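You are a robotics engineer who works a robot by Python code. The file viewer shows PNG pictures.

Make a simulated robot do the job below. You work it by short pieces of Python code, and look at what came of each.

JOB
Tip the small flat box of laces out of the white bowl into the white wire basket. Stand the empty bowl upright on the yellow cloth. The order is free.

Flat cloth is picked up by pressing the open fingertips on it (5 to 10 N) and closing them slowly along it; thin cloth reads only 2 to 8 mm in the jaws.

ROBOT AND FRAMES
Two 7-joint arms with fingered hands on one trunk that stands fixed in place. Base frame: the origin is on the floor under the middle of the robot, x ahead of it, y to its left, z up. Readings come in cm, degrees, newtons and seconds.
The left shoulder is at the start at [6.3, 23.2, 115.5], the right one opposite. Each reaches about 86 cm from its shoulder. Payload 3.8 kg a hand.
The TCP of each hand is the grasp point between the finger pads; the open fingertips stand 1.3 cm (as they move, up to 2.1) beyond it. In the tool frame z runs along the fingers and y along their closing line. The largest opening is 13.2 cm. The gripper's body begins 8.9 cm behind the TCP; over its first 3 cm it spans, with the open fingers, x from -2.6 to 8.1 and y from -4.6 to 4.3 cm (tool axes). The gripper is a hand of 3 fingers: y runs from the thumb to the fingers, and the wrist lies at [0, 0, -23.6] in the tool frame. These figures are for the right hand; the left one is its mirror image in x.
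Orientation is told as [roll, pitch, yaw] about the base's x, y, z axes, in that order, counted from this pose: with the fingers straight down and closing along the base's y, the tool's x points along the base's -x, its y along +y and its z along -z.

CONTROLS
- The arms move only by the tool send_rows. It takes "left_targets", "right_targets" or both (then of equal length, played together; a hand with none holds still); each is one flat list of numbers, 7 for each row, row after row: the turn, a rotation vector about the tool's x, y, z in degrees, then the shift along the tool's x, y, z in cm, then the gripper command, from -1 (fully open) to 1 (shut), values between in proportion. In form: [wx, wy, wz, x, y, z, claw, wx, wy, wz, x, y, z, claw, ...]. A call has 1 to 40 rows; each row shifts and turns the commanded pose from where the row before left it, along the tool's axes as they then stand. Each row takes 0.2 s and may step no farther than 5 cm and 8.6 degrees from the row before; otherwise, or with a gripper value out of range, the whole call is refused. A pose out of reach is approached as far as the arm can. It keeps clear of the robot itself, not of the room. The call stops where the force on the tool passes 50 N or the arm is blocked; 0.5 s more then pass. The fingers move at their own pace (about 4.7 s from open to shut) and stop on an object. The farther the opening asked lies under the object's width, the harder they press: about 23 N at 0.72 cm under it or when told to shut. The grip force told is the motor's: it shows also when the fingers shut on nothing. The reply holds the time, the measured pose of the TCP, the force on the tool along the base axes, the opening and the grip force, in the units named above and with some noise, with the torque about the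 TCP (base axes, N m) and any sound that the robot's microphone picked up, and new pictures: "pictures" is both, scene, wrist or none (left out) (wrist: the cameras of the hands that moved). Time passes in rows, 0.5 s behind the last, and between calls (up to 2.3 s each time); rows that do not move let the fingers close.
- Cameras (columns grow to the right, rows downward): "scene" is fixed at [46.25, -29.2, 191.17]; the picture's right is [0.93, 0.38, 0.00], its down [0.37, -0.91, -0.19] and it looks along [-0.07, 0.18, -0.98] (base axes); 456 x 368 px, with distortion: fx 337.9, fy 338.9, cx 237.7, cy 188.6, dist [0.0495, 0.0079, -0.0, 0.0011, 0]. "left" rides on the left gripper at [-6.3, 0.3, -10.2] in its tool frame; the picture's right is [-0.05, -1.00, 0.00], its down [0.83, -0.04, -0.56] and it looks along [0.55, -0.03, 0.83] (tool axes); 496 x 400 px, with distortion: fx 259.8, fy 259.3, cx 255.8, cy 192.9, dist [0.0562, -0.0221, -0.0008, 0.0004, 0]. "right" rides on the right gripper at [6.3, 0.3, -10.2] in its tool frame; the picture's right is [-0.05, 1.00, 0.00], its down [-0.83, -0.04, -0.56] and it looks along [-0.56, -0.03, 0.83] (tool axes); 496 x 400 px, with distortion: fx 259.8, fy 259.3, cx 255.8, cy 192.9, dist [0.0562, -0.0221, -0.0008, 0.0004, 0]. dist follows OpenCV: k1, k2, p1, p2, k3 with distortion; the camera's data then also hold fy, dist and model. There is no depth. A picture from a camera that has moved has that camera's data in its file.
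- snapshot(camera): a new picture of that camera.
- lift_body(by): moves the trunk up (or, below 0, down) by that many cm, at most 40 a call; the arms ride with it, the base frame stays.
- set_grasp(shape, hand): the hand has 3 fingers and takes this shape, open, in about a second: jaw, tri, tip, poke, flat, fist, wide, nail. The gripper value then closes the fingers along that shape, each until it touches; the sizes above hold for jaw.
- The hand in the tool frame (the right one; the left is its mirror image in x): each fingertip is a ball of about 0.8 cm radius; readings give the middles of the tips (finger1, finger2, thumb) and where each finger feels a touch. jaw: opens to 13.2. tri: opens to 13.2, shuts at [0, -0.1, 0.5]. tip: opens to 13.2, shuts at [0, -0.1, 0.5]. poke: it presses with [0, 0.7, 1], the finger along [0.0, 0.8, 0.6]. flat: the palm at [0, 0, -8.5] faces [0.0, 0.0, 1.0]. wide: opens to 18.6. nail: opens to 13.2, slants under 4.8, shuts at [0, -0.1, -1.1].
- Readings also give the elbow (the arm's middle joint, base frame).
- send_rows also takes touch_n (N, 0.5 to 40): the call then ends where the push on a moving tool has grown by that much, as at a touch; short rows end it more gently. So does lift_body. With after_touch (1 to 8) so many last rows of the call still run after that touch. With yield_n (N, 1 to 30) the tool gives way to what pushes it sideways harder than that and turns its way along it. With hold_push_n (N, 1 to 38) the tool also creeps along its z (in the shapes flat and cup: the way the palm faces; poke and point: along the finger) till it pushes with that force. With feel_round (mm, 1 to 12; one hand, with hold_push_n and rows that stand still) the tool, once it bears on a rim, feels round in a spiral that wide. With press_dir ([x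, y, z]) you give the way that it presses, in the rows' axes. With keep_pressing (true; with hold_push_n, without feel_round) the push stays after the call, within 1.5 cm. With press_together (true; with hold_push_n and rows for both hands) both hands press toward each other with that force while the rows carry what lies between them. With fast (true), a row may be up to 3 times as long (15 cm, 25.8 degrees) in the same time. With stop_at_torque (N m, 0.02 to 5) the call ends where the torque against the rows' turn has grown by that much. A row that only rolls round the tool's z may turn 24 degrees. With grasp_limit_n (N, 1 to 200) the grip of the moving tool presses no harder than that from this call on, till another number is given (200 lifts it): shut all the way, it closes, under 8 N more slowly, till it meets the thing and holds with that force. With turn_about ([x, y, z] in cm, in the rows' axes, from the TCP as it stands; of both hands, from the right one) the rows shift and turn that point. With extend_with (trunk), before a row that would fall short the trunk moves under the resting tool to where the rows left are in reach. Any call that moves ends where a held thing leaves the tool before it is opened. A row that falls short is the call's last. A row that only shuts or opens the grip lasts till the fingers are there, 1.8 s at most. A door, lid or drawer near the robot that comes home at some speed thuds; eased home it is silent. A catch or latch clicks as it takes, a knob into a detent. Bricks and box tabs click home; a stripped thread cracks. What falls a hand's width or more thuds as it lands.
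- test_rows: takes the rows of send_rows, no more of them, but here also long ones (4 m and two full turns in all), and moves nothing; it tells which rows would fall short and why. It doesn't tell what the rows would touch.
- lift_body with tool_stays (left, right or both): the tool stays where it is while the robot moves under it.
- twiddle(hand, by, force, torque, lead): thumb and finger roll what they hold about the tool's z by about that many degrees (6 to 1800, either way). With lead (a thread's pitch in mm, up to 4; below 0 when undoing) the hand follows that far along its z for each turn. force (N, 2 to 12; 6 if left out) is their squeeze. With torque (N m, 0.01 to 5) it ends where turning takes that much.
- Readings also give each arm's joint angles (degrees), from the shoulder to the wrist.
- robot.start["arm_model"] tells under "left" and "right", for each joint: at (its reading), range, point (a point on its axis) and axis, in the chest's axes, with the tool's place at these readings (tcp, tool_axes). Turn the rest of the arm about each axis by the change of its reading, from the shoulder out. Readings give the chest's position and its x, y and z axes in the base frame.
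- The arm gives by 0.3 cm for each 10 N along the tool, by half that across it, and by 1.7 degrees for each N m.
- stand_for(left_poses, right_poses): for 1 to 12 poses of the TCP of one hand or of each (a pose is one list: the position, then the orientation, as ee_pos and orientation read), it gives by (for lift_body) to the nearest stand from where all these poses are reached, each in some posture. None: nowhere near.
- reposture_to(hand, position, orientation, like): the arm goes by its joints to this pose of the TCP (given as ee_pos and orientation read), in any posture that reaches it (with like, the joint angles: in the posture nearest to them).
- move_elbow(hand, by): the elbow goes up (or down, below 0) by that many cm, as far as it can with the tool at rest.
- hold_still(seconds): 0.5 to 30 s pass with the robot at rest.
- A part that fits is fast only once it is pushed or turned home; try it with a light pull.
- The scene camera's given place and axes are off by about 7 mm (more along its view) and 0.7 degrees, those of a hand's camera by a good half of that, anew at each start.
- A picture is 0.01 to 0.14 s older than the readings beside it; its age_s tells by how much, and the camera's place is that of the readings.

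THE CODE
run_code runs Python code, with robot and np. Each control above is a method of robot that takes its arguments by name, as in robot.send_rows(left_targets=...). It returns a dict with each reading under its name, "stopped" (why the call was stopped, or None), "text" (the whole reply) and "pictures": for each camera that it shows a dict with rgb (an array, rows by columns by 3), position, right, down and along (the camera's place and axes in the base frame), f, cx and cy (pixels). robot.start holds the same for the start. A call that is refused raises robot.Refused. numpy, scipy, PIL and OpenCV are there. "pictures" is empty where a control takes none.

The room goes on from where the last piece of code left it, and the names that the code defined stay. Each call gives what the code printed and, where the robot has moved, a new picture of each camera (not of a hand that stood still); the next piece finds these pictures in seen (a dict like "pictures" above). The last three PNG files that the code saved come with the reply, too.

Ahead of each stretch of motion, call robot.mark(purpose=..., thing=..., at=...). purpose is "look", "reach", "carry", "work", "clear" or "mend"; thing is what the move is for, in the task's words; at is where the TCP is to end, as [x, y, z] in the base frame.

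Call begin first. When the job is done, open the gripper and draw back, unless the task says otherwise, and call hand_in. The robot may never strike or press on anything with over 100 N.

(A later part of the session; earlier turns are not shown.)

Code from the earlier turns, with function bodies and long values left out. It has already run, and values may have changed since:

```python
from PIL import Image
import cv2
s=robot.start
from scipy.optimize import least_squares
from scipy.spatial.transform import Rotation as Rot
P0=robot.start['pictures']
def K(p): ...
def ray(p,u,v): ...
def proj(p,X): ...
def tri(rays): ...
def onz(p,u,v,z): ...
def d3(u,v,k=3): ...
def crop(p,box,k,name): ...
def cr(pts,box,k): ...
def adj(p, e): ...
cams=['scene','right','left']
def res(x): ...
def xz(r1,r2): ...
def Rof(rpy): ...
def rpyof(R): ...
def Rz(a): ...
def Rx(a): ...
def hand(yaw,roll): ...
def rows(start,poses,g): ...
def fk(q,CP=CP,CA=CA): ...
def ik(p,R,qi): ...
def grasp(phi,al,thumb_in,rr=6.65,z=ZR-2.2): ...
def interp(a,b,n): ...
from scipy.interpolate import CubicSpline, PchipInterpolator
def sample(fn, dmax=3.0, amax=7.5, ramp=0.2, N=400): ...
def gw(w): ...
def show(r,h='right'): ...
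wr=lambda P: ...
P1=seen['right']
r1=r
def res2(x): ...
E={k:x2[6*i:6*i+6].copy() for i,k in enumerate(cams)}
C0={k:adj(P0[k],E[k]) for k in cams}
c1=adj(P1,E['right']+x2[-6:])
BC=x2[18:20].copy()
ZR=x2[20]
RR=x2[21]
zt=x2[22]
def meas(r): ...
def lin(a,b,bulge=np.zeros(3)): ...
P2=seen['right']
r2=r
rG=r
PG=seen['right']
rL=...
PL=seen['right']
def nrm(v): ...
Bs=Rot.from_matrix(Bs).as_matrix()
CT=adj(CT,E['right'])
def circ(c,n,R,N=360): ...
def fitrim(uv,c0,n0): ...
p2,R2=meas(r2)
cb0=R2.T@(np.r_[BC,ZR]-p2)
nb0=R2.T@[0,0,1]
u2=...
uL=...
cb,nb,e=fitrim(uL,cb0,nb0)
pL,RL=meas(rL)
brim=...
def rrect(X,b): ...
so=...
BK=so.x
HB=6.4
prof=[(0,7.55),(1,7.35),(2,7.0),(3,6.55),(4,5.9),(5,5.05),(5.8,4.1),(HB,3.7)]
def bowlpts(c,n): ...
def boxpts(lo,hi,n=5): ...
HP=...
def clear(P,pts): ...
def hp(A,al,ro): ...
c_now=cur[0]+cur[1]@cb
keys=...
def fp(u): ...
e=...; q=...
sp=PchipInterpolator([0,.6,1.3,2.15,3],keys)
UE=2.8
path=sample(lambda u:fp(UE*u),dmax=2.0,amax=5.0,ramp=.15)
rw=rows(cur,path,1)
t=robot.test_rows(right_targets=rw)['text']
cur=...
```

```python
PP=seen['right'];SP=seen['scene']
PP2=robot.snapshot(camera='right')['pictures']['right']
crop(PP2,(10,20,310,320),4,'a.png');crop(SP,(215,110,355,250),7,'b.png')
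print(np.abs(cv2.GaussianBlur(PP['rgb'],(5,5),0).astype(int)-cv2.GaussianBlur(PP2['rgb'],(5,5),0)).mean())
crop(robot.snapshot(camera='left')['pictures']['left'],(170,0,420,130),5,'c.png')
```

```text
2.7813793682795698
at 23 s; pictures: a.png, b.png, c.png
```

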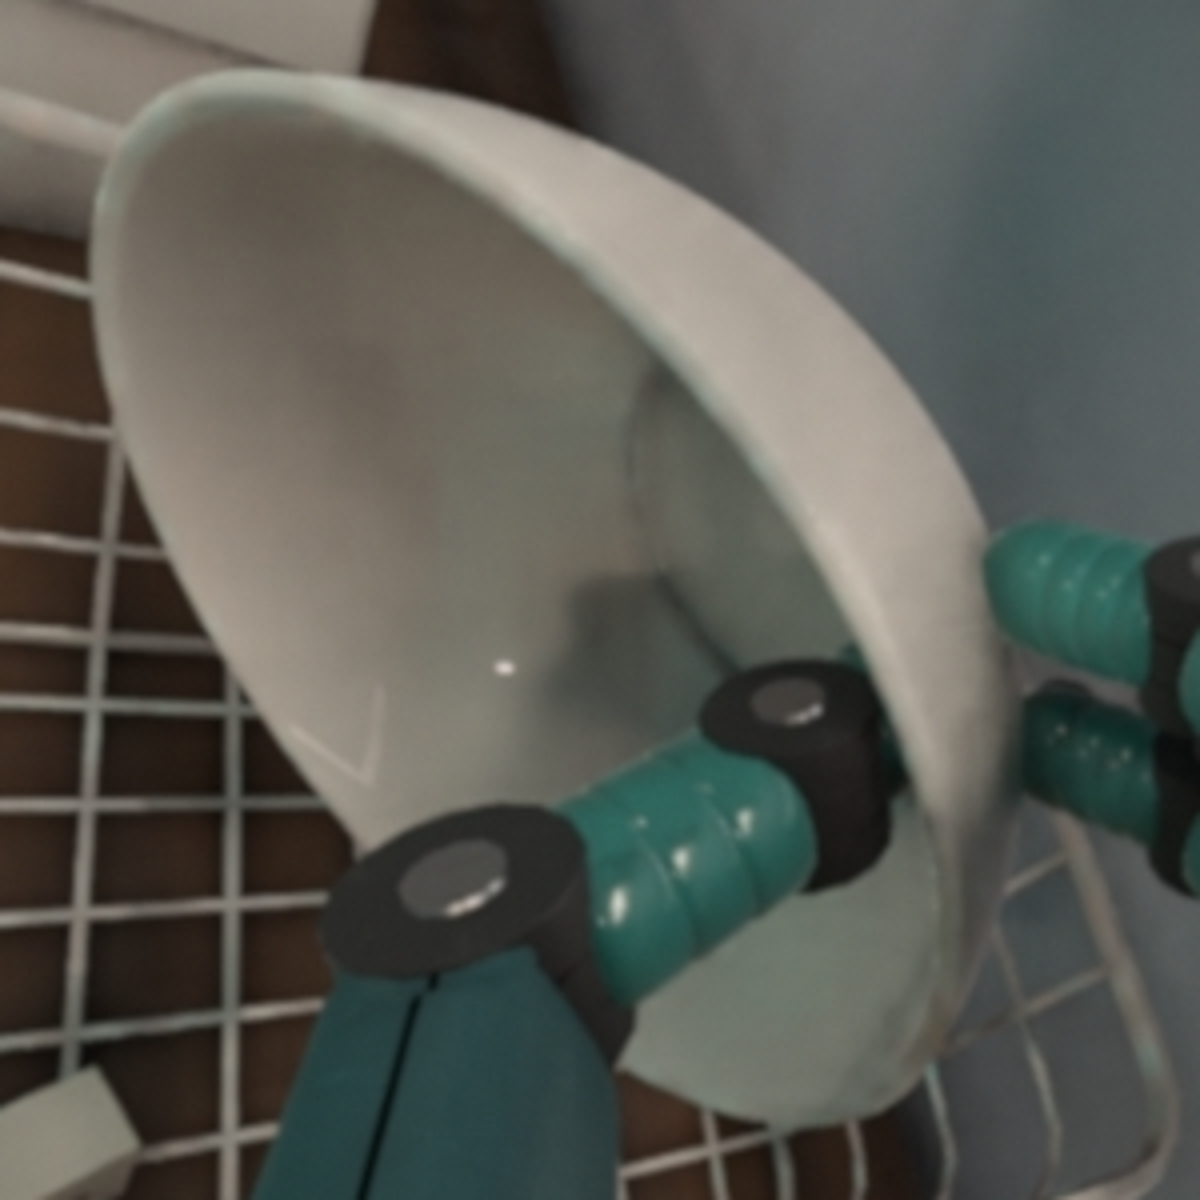

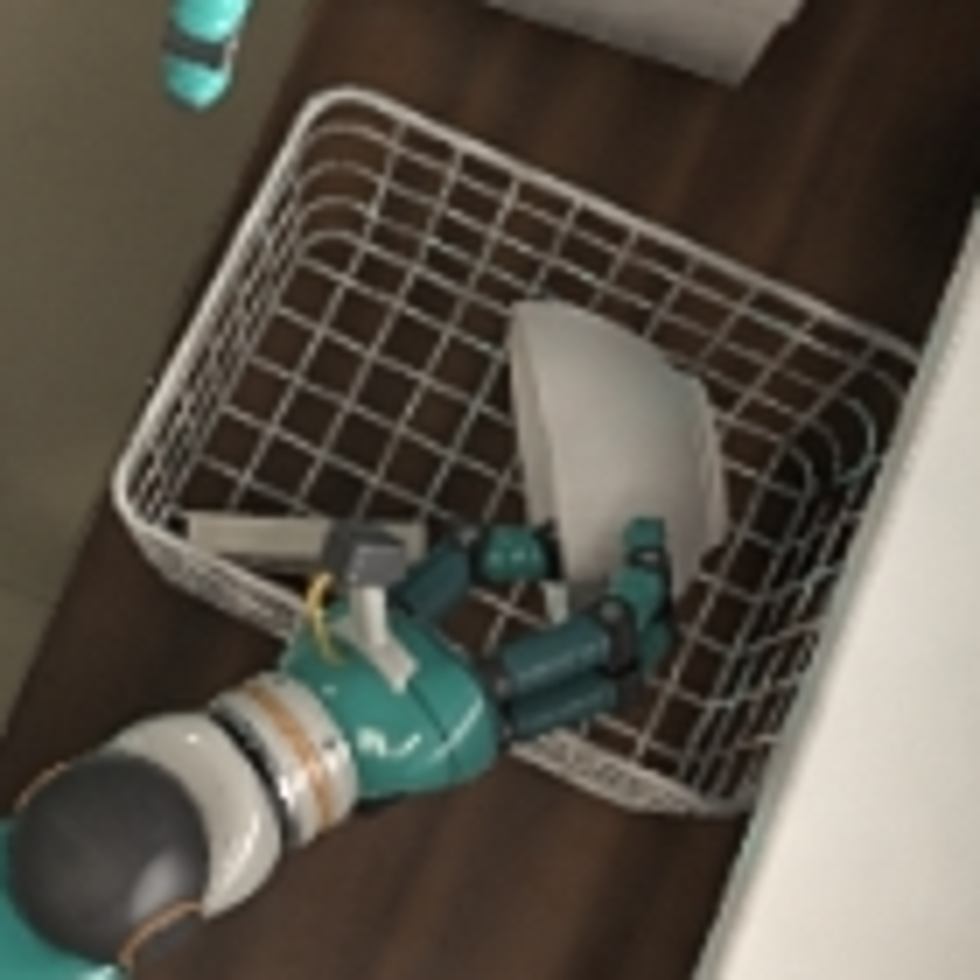

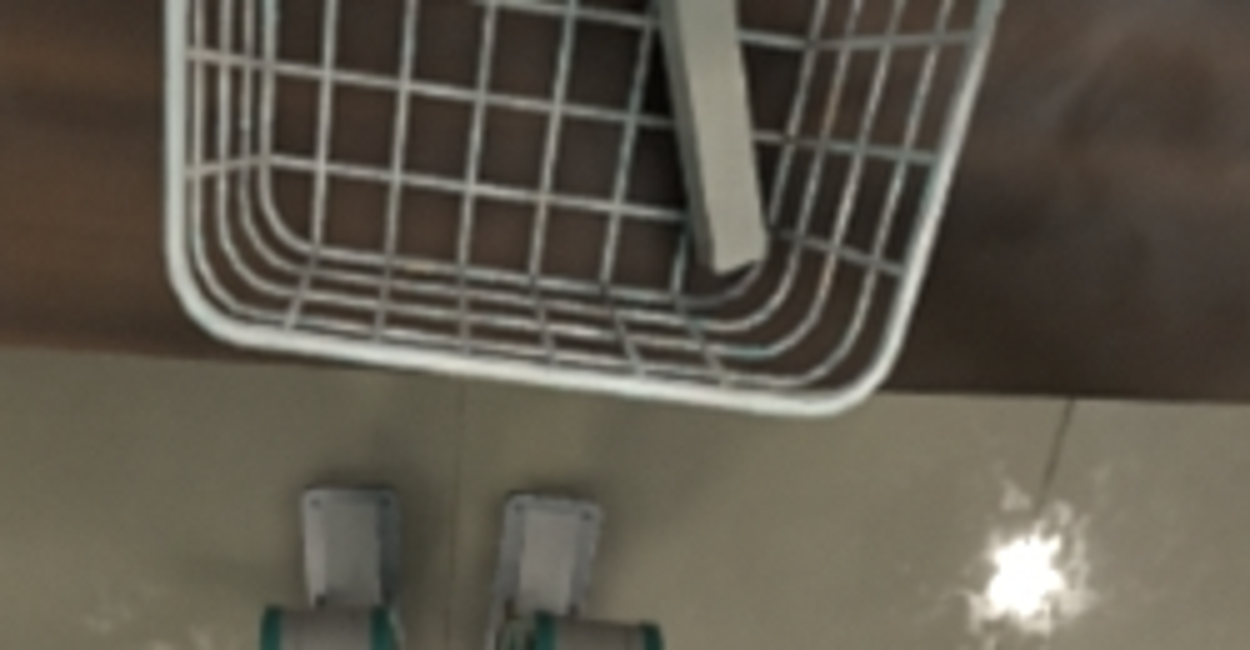

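```python
uP=cr([(260,90),(160,125),(107,220),(108,360),(160,520),(240,680),(340,830),(660,1080),(790,1118),(890,1085),(945,970),(935,810),(865,630),(770,465),(660,330),(530,210),(400,130)],(10,20),4)
cb2,nb2,e=fitrim(uP,cb,nb);print(cb2,nb2,e,np.degrees(np.arccos(nb@nb2)))
for c_,n_ in [(cb,nb),(cb2,nb2)]:
    d=np.array([0,.1,.2])-c_;print('pinch depth',-d@n_,'radius',np.linalg.norm(d-(d@n_)*n_))
CL=np.array([49.2,-48.1])
k0=sp(UE).copy();k0[3:]=cur[0]+cur[1]@cb2
def level(A,n):
    so=least_squares(lambda v:(hp(A,*v)@n)[:2],[40,0]);return [A,*so.x]
kl=level(35,nrm(nb+nb2));print(kl)
keys2=np.array([k0,[51,60,90,52.8,-2,100.7],[47,46,42,52,-4.5,105],[44,44,14,51,-13,106.3],[40,kl[1],kl[2]+3,50,-29,103],[*kl,*CL,zt+HB+4]])
U2=[0,.8,1.6,2.2,2.8,3.6];sp2=PchipInterpolator(U2,keys2)
def fr(u):
    k=sp2(u*U2[-1]);R=hp(*k[:3]);return k[3:]-R@cb2,R
for u in np.linspace(0,1,19):
    P=fr(u);n=P[1]@nb2
    print(round(u,2),P[0],'tilt %.0f'%np.degrees(np.arccos(n[2])),'clr',[round(float(clear(P,bowlpts(c_,n_))),1) for c_,n_ in [(cb,nb),(cb2,nb2),(Rx(-10)@cb2,Rx(-10)@nb2)]],round(clear(P,HP),1))
path=sample(fr,dmax=3.0,amax=6.5,ramp=.15);print(len(path))
print(robot.test_rows(right_targets=rows(cur,path[:40],1))['text'])
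```

```text
[-1.06 -6.72  1.25] [ 0.01 -0.5  -0.86] 1.5125099550100476 14.342426113070655
pinch depth 2.468690289333383 radius 6.387145066132049
pinch depth 2.5209000309236913 radius 6.514655024085662
[35, np.float64(37.48197926206165), np.float64(1.2627047370186093)]
0.0 [ 56.07  -5.44 102.72] tilt 95 clr [3.4, 2.6, 3.0] 3.3
0.06 [ 56.93  -5.34 102.68] tilt 88 clr [3.2, 2.9, 3.3] 4.5
0.11 [ 57.5   -5.58 102.56] tilt 80 clr [3.1, 3.0, 3.4] 5.7
0.17 [ 57.76  -6.06 102.4 ] tilt 72 clr [3.4, 3.0, 3.4] 5.9
0.22 [ 57.68  -6.66 102.24] tilt 64 clr [3.9, 3.2, 3.5] 5.0
0.28 [ 57.15  -7.49 102.21] tilt 55 clr [4.6, 3.6, 3.8] 3.9
0.33 [ 56.11  -8.61 102.38] tilt 45 clr [4.6, 4.1, 4.1] 3.2
0.39 [ 54.71  -9.81 102.64] tilt 36 clr [4.5, 4.4, 4.2] 3.1
0.44 [ 53.22 -10.94 102.78] tilt 29 clr [3.9, 4.5, 4.0] 3.4
0.5 [ 51.7  -12.67 102.79] tilt 23 clr [2.8, 3.9, 3.0] 4.1
0.56 [ 50.19 -15.38 102.84] tilt 19 clr [2.2, 3.2, 2.4] 5.7
0.61 [ 48.98 -18.65 102.85] tilt 16 clr [2.2, 3.4, 2.5] 8.0
0.67 [ 47.98 -23.09 102.42] tilt 12 clr [3.4, 4.2, 3.1] 10.8
0.72 [ 47.06 -28.67 101.4 ] tilt 9 clr [6.6, 7.4, 6.5] 14.7
0.78 [ 46.39 -34.06  99.96] tilt 7 clr [10.9, 11.4, 10.6] 19.1
0.83 [ 45.93 -38.88  97.96] tilt 7 clr [15.2, 15.4, 14.7] 23.4
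0.89 [ 45.52 -43.57  95.24] tilt 7 clr [19.7, 19.6, 19.1] 27.9
0.94 [ 45.18 -48.14  91.9 ] tilt 7 clr [24.7, 24.0, 23.8] 32.7
1.0 [ 44.92 -52.57  88.08] tilt 7 clr [29.5, 28.8, 28.7] 37.3
39
every row is in reach
right fingertips at the last pose, as now bent (base frame): [[45.2, -53.7, 87.4], [43.6, -51.9, 87.3], [45.4, -52.1, 88.4]]
at 23 s; pictures: scene
```

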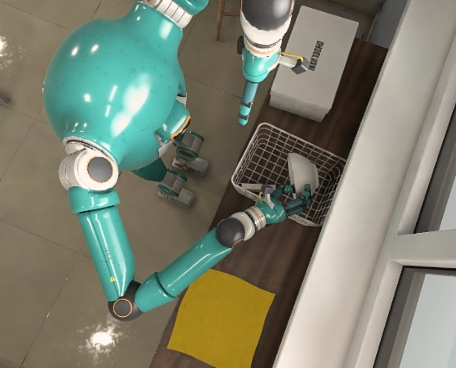

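```python
keys2[4,1]=42;keys2[5,1]=41;keys2[5,5]+=.6
sp2=PchipInterpolator(U2,keys2)
path=sample(fr,dmax=3.0,amax=6.5,ramp=.15);print(len(path))
rw=rows(cur,path,1);t=robot.test_rows(right_targets=rw)['text'];print(t)
if t.startswith('every'):
    robot.mark(purpose='carry',thing='empty white bowl to the yellow cloth',at=[44.9,-52.5,84.7])
    r=robot.send_rows(right_targets=rw);cur=path[-1];show(r);rC=r;print(cur[0],rpyof(cur[1]))
    PC=robot.snapshot(camera='right')['pictures']['right'];crop(PC,(20,10,320,310),4,'a.png')
```

```text
38
every row is in reach
right fingertips at the last pose, as now bent (base frame): [[45.4, -53.6, 87.6], [43.8, -51.8, 87.5], [45.5, -52.0, 88.7]]
t: 30.9
right_ee_pos: [44.92, -52.54, 88.42]
right_orientation: [-41.1, 0.6, 125.8]
right_contact_force: [0.0, 0.3, -3.5]
right_wrist_torque: [-0.1, 0.14, 0.02]
right_gripper_width: 0.82
right_finger_force: 23.3
right_shape: jaw
right_fingertips: [[1.12, 0.93, 0.32], [-1.26, 0.93, 0.37], [-0.02, -0.86, 0.23]]
right_touch: [[1.01, 0.48, 0.57], [-1.07, 0.42, 0.55], [-0.01, -0.29, 0.0]]
right_joint angles: [-0.2, 70.3, 29.5, 93.0, -80.0, 68.6, -46.2]
right_elbow: [3.34, -55.11, 102.56]
right joints allow a turn about the tool's z of: [240.0, -120.0]
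trunk travel left (down, up): [-42.7, 5.4]
chest position: [2.22, -0.09, 112.94]
chest axes: [[0.941, 0.0001, -0.3385], [0.0, 1.0, 0.0002], [0.3385, -0.0002, 0.941]]
[ 45.08 -52.46  88.32] [-40.99   0.83 125.95]
at 31 s; pictures: scene, right, a.png
```

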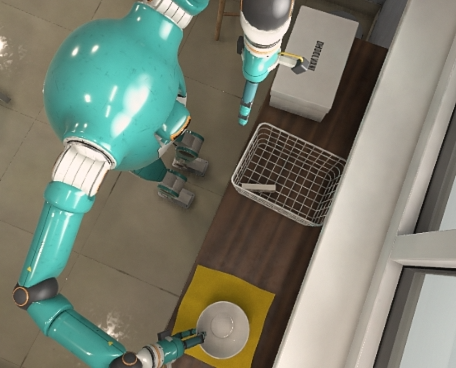

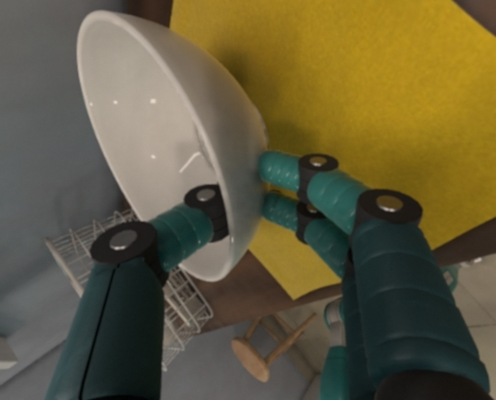

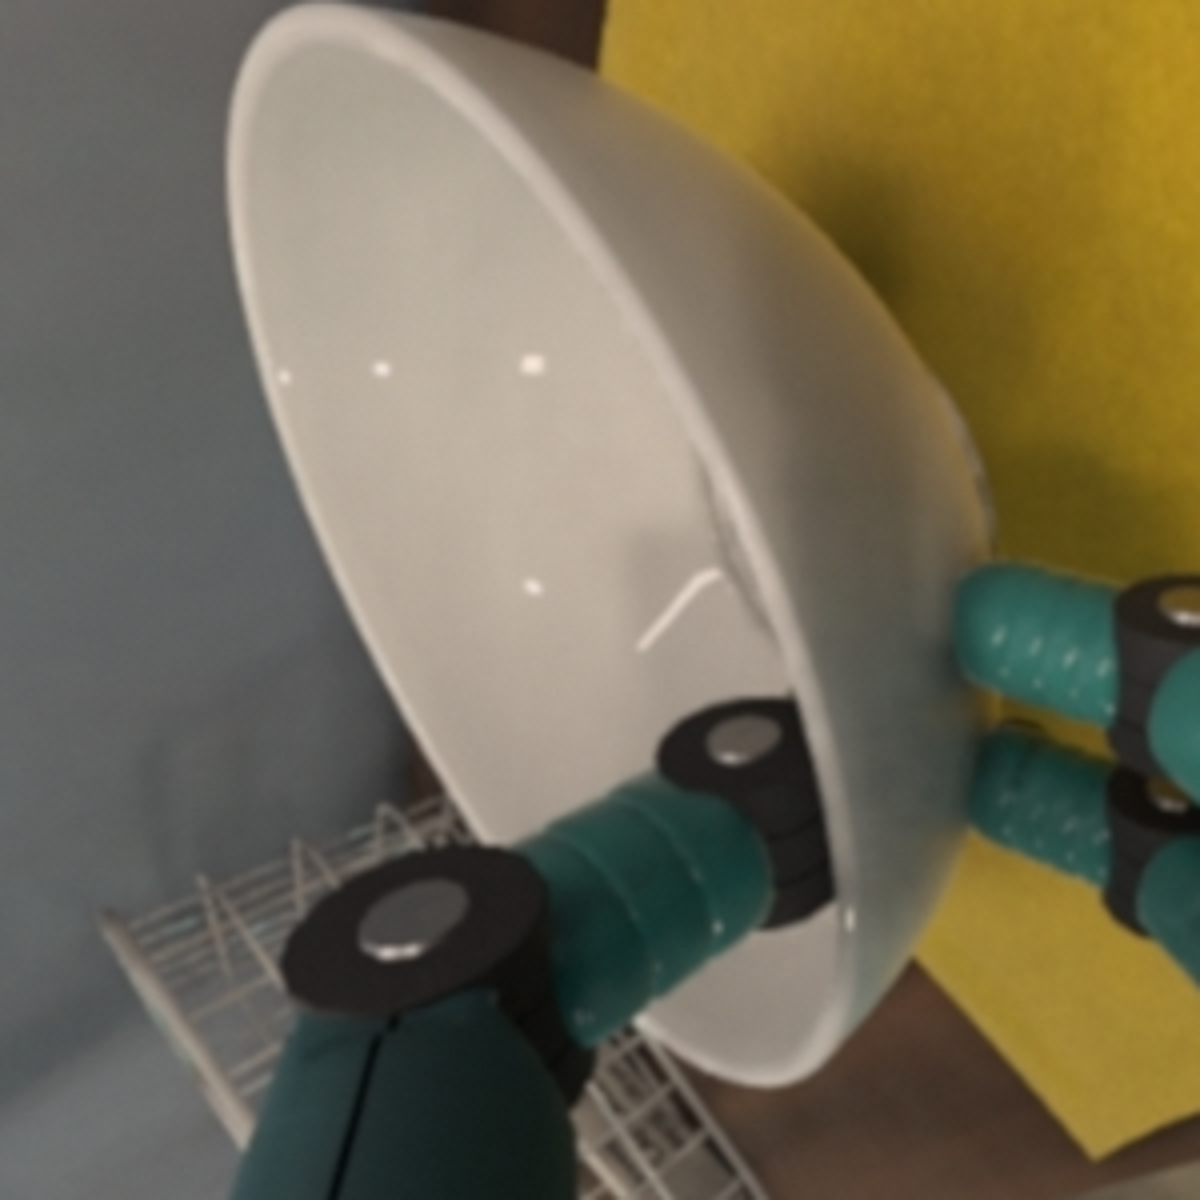

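```python
uC=cr([(330,22),(265,55),(237,160),(252,320),(300,490),(375,660),(445,780),(490,838),(660,1035),(765,1075),(825,1040),(848,920),(828,760),(768,570),(680,380),(580,225),(475,95),(395,36)],(20,10),4)
cb3,nb3,e=fitrim(uC,cb,nb);pC,RC=meas(rC);print(cb3,nb3,e,pC+RC@cb3,RC@nb3)
n=RC@nrm(nb3-[.01,0,0]);ax=np.cross(n,[0,0,1]);Rl=Rot.from_rotvec(ax/np.linalg.norm(ax)*np.arccos(n[2])).as_matrix()@RC
c=pC+RC@cb3
D1=(np.r_[(c[:2]+CL)/2,ZR+.9]-Rl@cb3,Rl);D2=(D1[0]-[0,0,1.8],Rl)
print(D1[0],rpyof(Rl))
path=interp((pC,RC),D1,6)+interp(D1,D2,9)
r=robot.send_rows(right_targets=rows((pC,RC),path,1),touch_n=3.0);show(r);rD=r
```

```text
[-0.18 -6.28  2.86] [ 0.02 -0.69 -0.72] 1.6741284156566805 [ 50.16 -48.51  90.39] [0.04 0.02 1.  ]
[ 44.52 -52.28  85.71] [-43.75   0.62 125.77]
t: 34.0
right_ee_pos: [44.64, -52.29, 84.85]
right_orientation: [-44.1, 0.5, 125.9]
right_contact_force: [-0.1, -0.1, -0.4]
right_wrist_torque: [-0.04, 0.08, 0.02]
right_gripper_width: 0.74
right_finger_force: 23.0
right_shape: jaw
right_fingertips: [[1.27, 0.78, 0.31], [-1.26, 0.93, 0.37], [-0.02, -0.86, 0.23]]
right_touch: [[0.95, 0.4, 0.27], [-1.13, 0.33, 0.51], [-0.05, -0.31, -0.07]]
right_joint angles: [-0.4, 65.1, 27.6, 92.1, -80.5, 65.3, -51.2]
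right_elbow: [2.37, -54.48, 99.71]
right joints allow a turn about the tool's z of: [270.0, -120.0]
trunk travel left (down, up): [-42.7, 5.5]
chest position: [2.2, -0.08, 112.94]
chest axes: [[0.941, 0.0, -0.3384], [0.0, 1.0, 0.0], [0.3384, 0.0, 0.941]]
stopped in row 13 (right hand): the force on the tool changed by as much as was asked; the commanded pose now lies on the row's line, as far along as the tool got
at 34 s; pictures: scene, right
```

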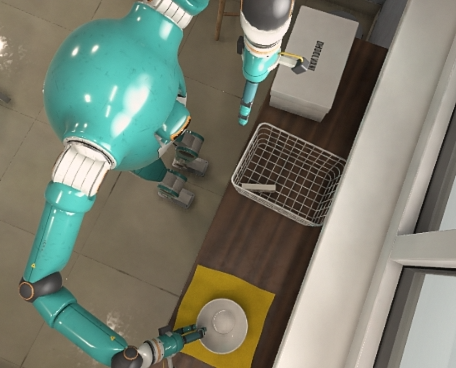

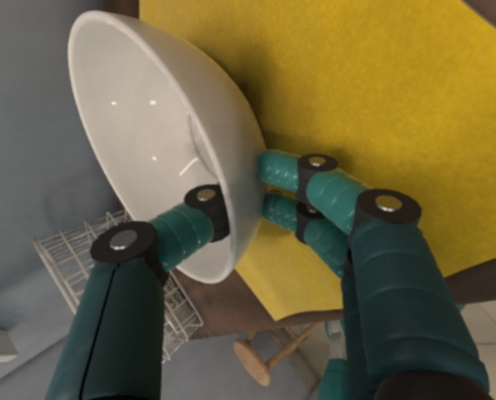

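```python
cur=meas(rD);out=-nrm(np.r_[cur[1][:2,2],0]);dv=out*np.sin(np.radians(25))+np.array([0,0,np.cos(np.radians(25))])
O=(cur[0]+[0,0,.3],cur[1]);Z=(O[0]+dv*16,cur[1])
pa=[cur]*4+interp(cur,O,4);ga=[.92,.84,.76,.68,.6,.52,gw(3.7),gw(3.7)]
pb=sample(lin(O,Z),dmax=2.0,ramp=.3);gb=[];gg=gw(3.7)
for P in pb:
    if P[0][2]-O[0][2]>5: gg-=.085
    gb.append(gg)
gb[-3:]=[-1]*3
rw=rows(cur,pa+pb,ga+gb);t=robot.test_rows(right_targets=rw)['text'];print(t)
if t.startswith('every'):
    robot.mark(purpose='clear',thing='white bowl',at=[float(v) for v in Z[0]])
    r=robot.send_rows(right_targets=rw);show(r)
```

```text
every row is in reach
right fingertips at the last pose, as now bent (base frame): [[39.5, -57.2, 98.8], [38.0, -55.3, 98.7], [39.6, -55.6, 100.0]]
t: 39.7
right_ee_pos: [39.14, -56.09, 99.55]
right_orientation: [-44.1, 0.5, 125.9]
right_contact_force: [0.3, 0.3, -0.5]
right_wrist_torque: [0.0, -0.02, 0.01]
right_gripper_width: 13.13
right_finger_force: 0.0
right_shape: jaw
right_fingertips: [[1.19, 7.3, 0.51], [-1.2, 7.35, 0.51], [0.02, -7.49, 0.45]]
right_joint angles: [-12.6, 72.3, 54.4, 93.3, -70.5, 81.5, -46.8]
right_elbow: [-0.76, -55.57, 105.95]
right joints allow a turn about the tool's z of: [240.0, -130.0]
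trunk travel left (down, up): [-42.7, 5.5]
chest position: [2.2, -0.07, 112.94]
chest axes: [[0.941, 0.0, -0.3384], [0.0, 1.0, 0.0], [0.3384, 0.0, 0.941]]
at 40 s; pictures: scene, right
```

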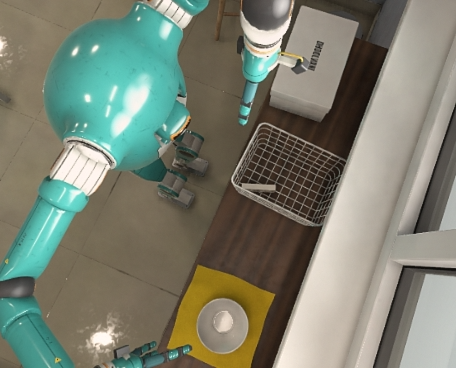

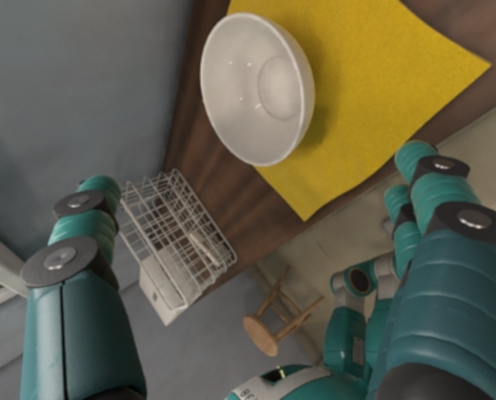

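```python
F=robot.snapshot(camera='scene')['pictures']['scene']
a=np.hstack([P0['scene']['rgb'][:,150:400],F['rgb'][:,150:400]]);Image.fromarray(a).resize((1500,1104),Image.LANCZOS).save('a.png')
print(onz(C0['scene'],222.5,326,ZR+.2),CL)
```

```text
[ 49.72 -48.37  87.28] [ 49.2 -48.1]
at 40 s; pictures: a.png
```

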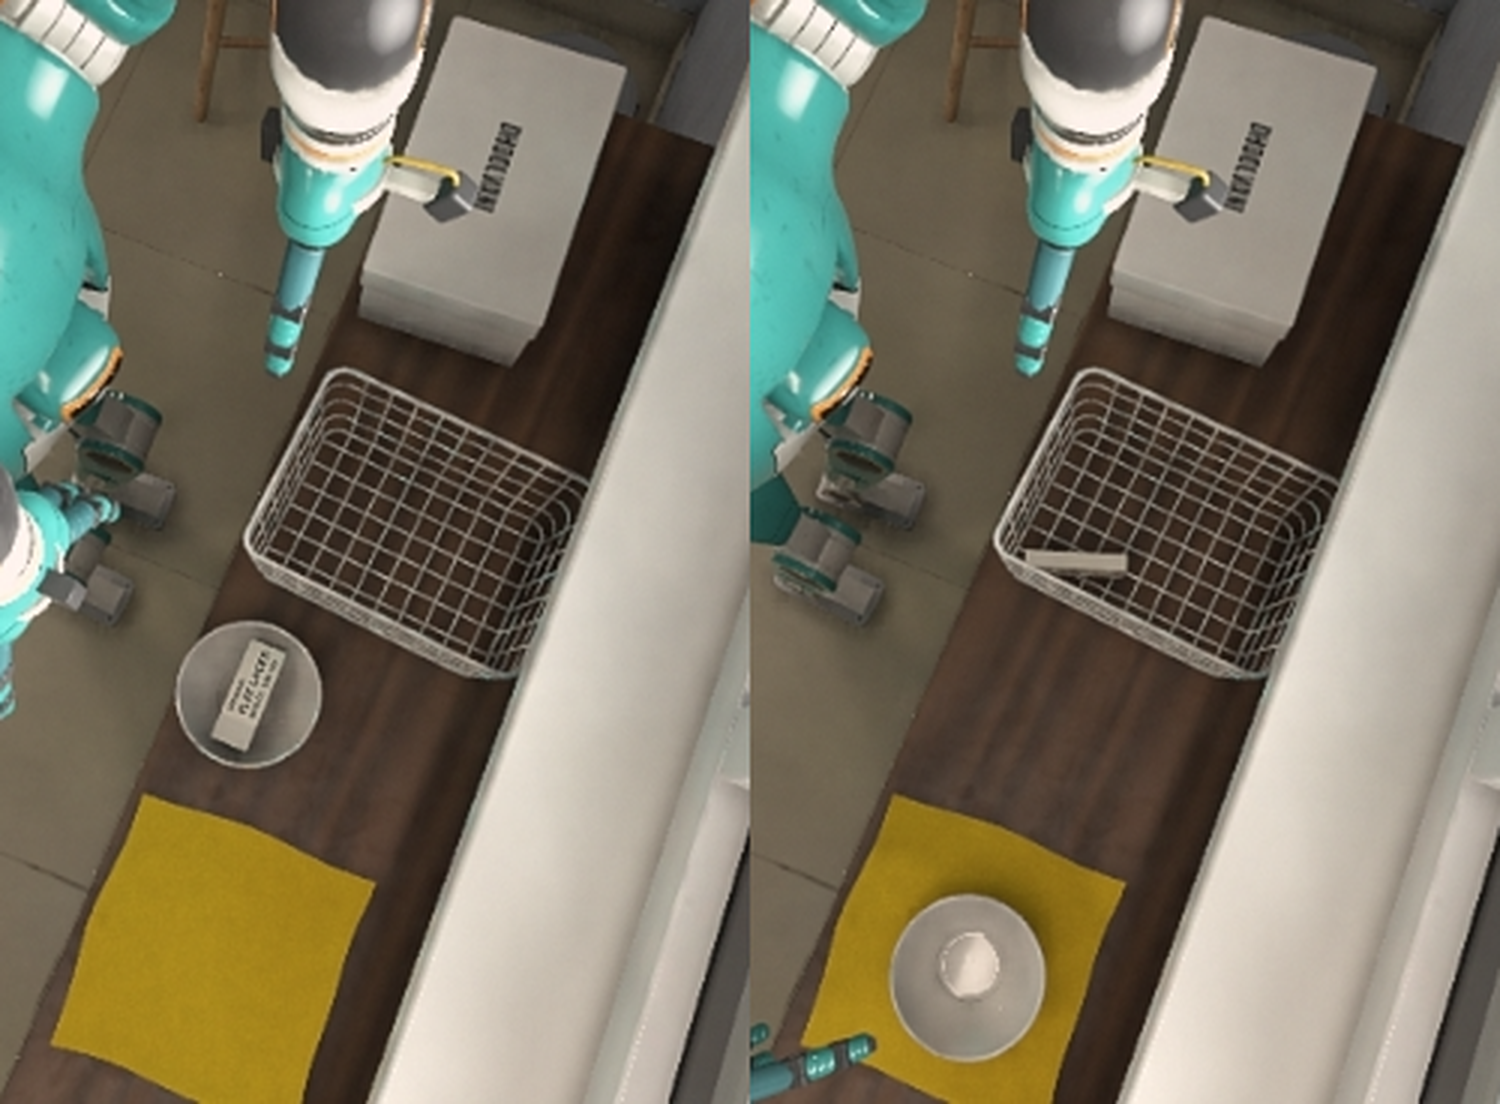

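Request:
hand_in()

```text
Handed in.
```

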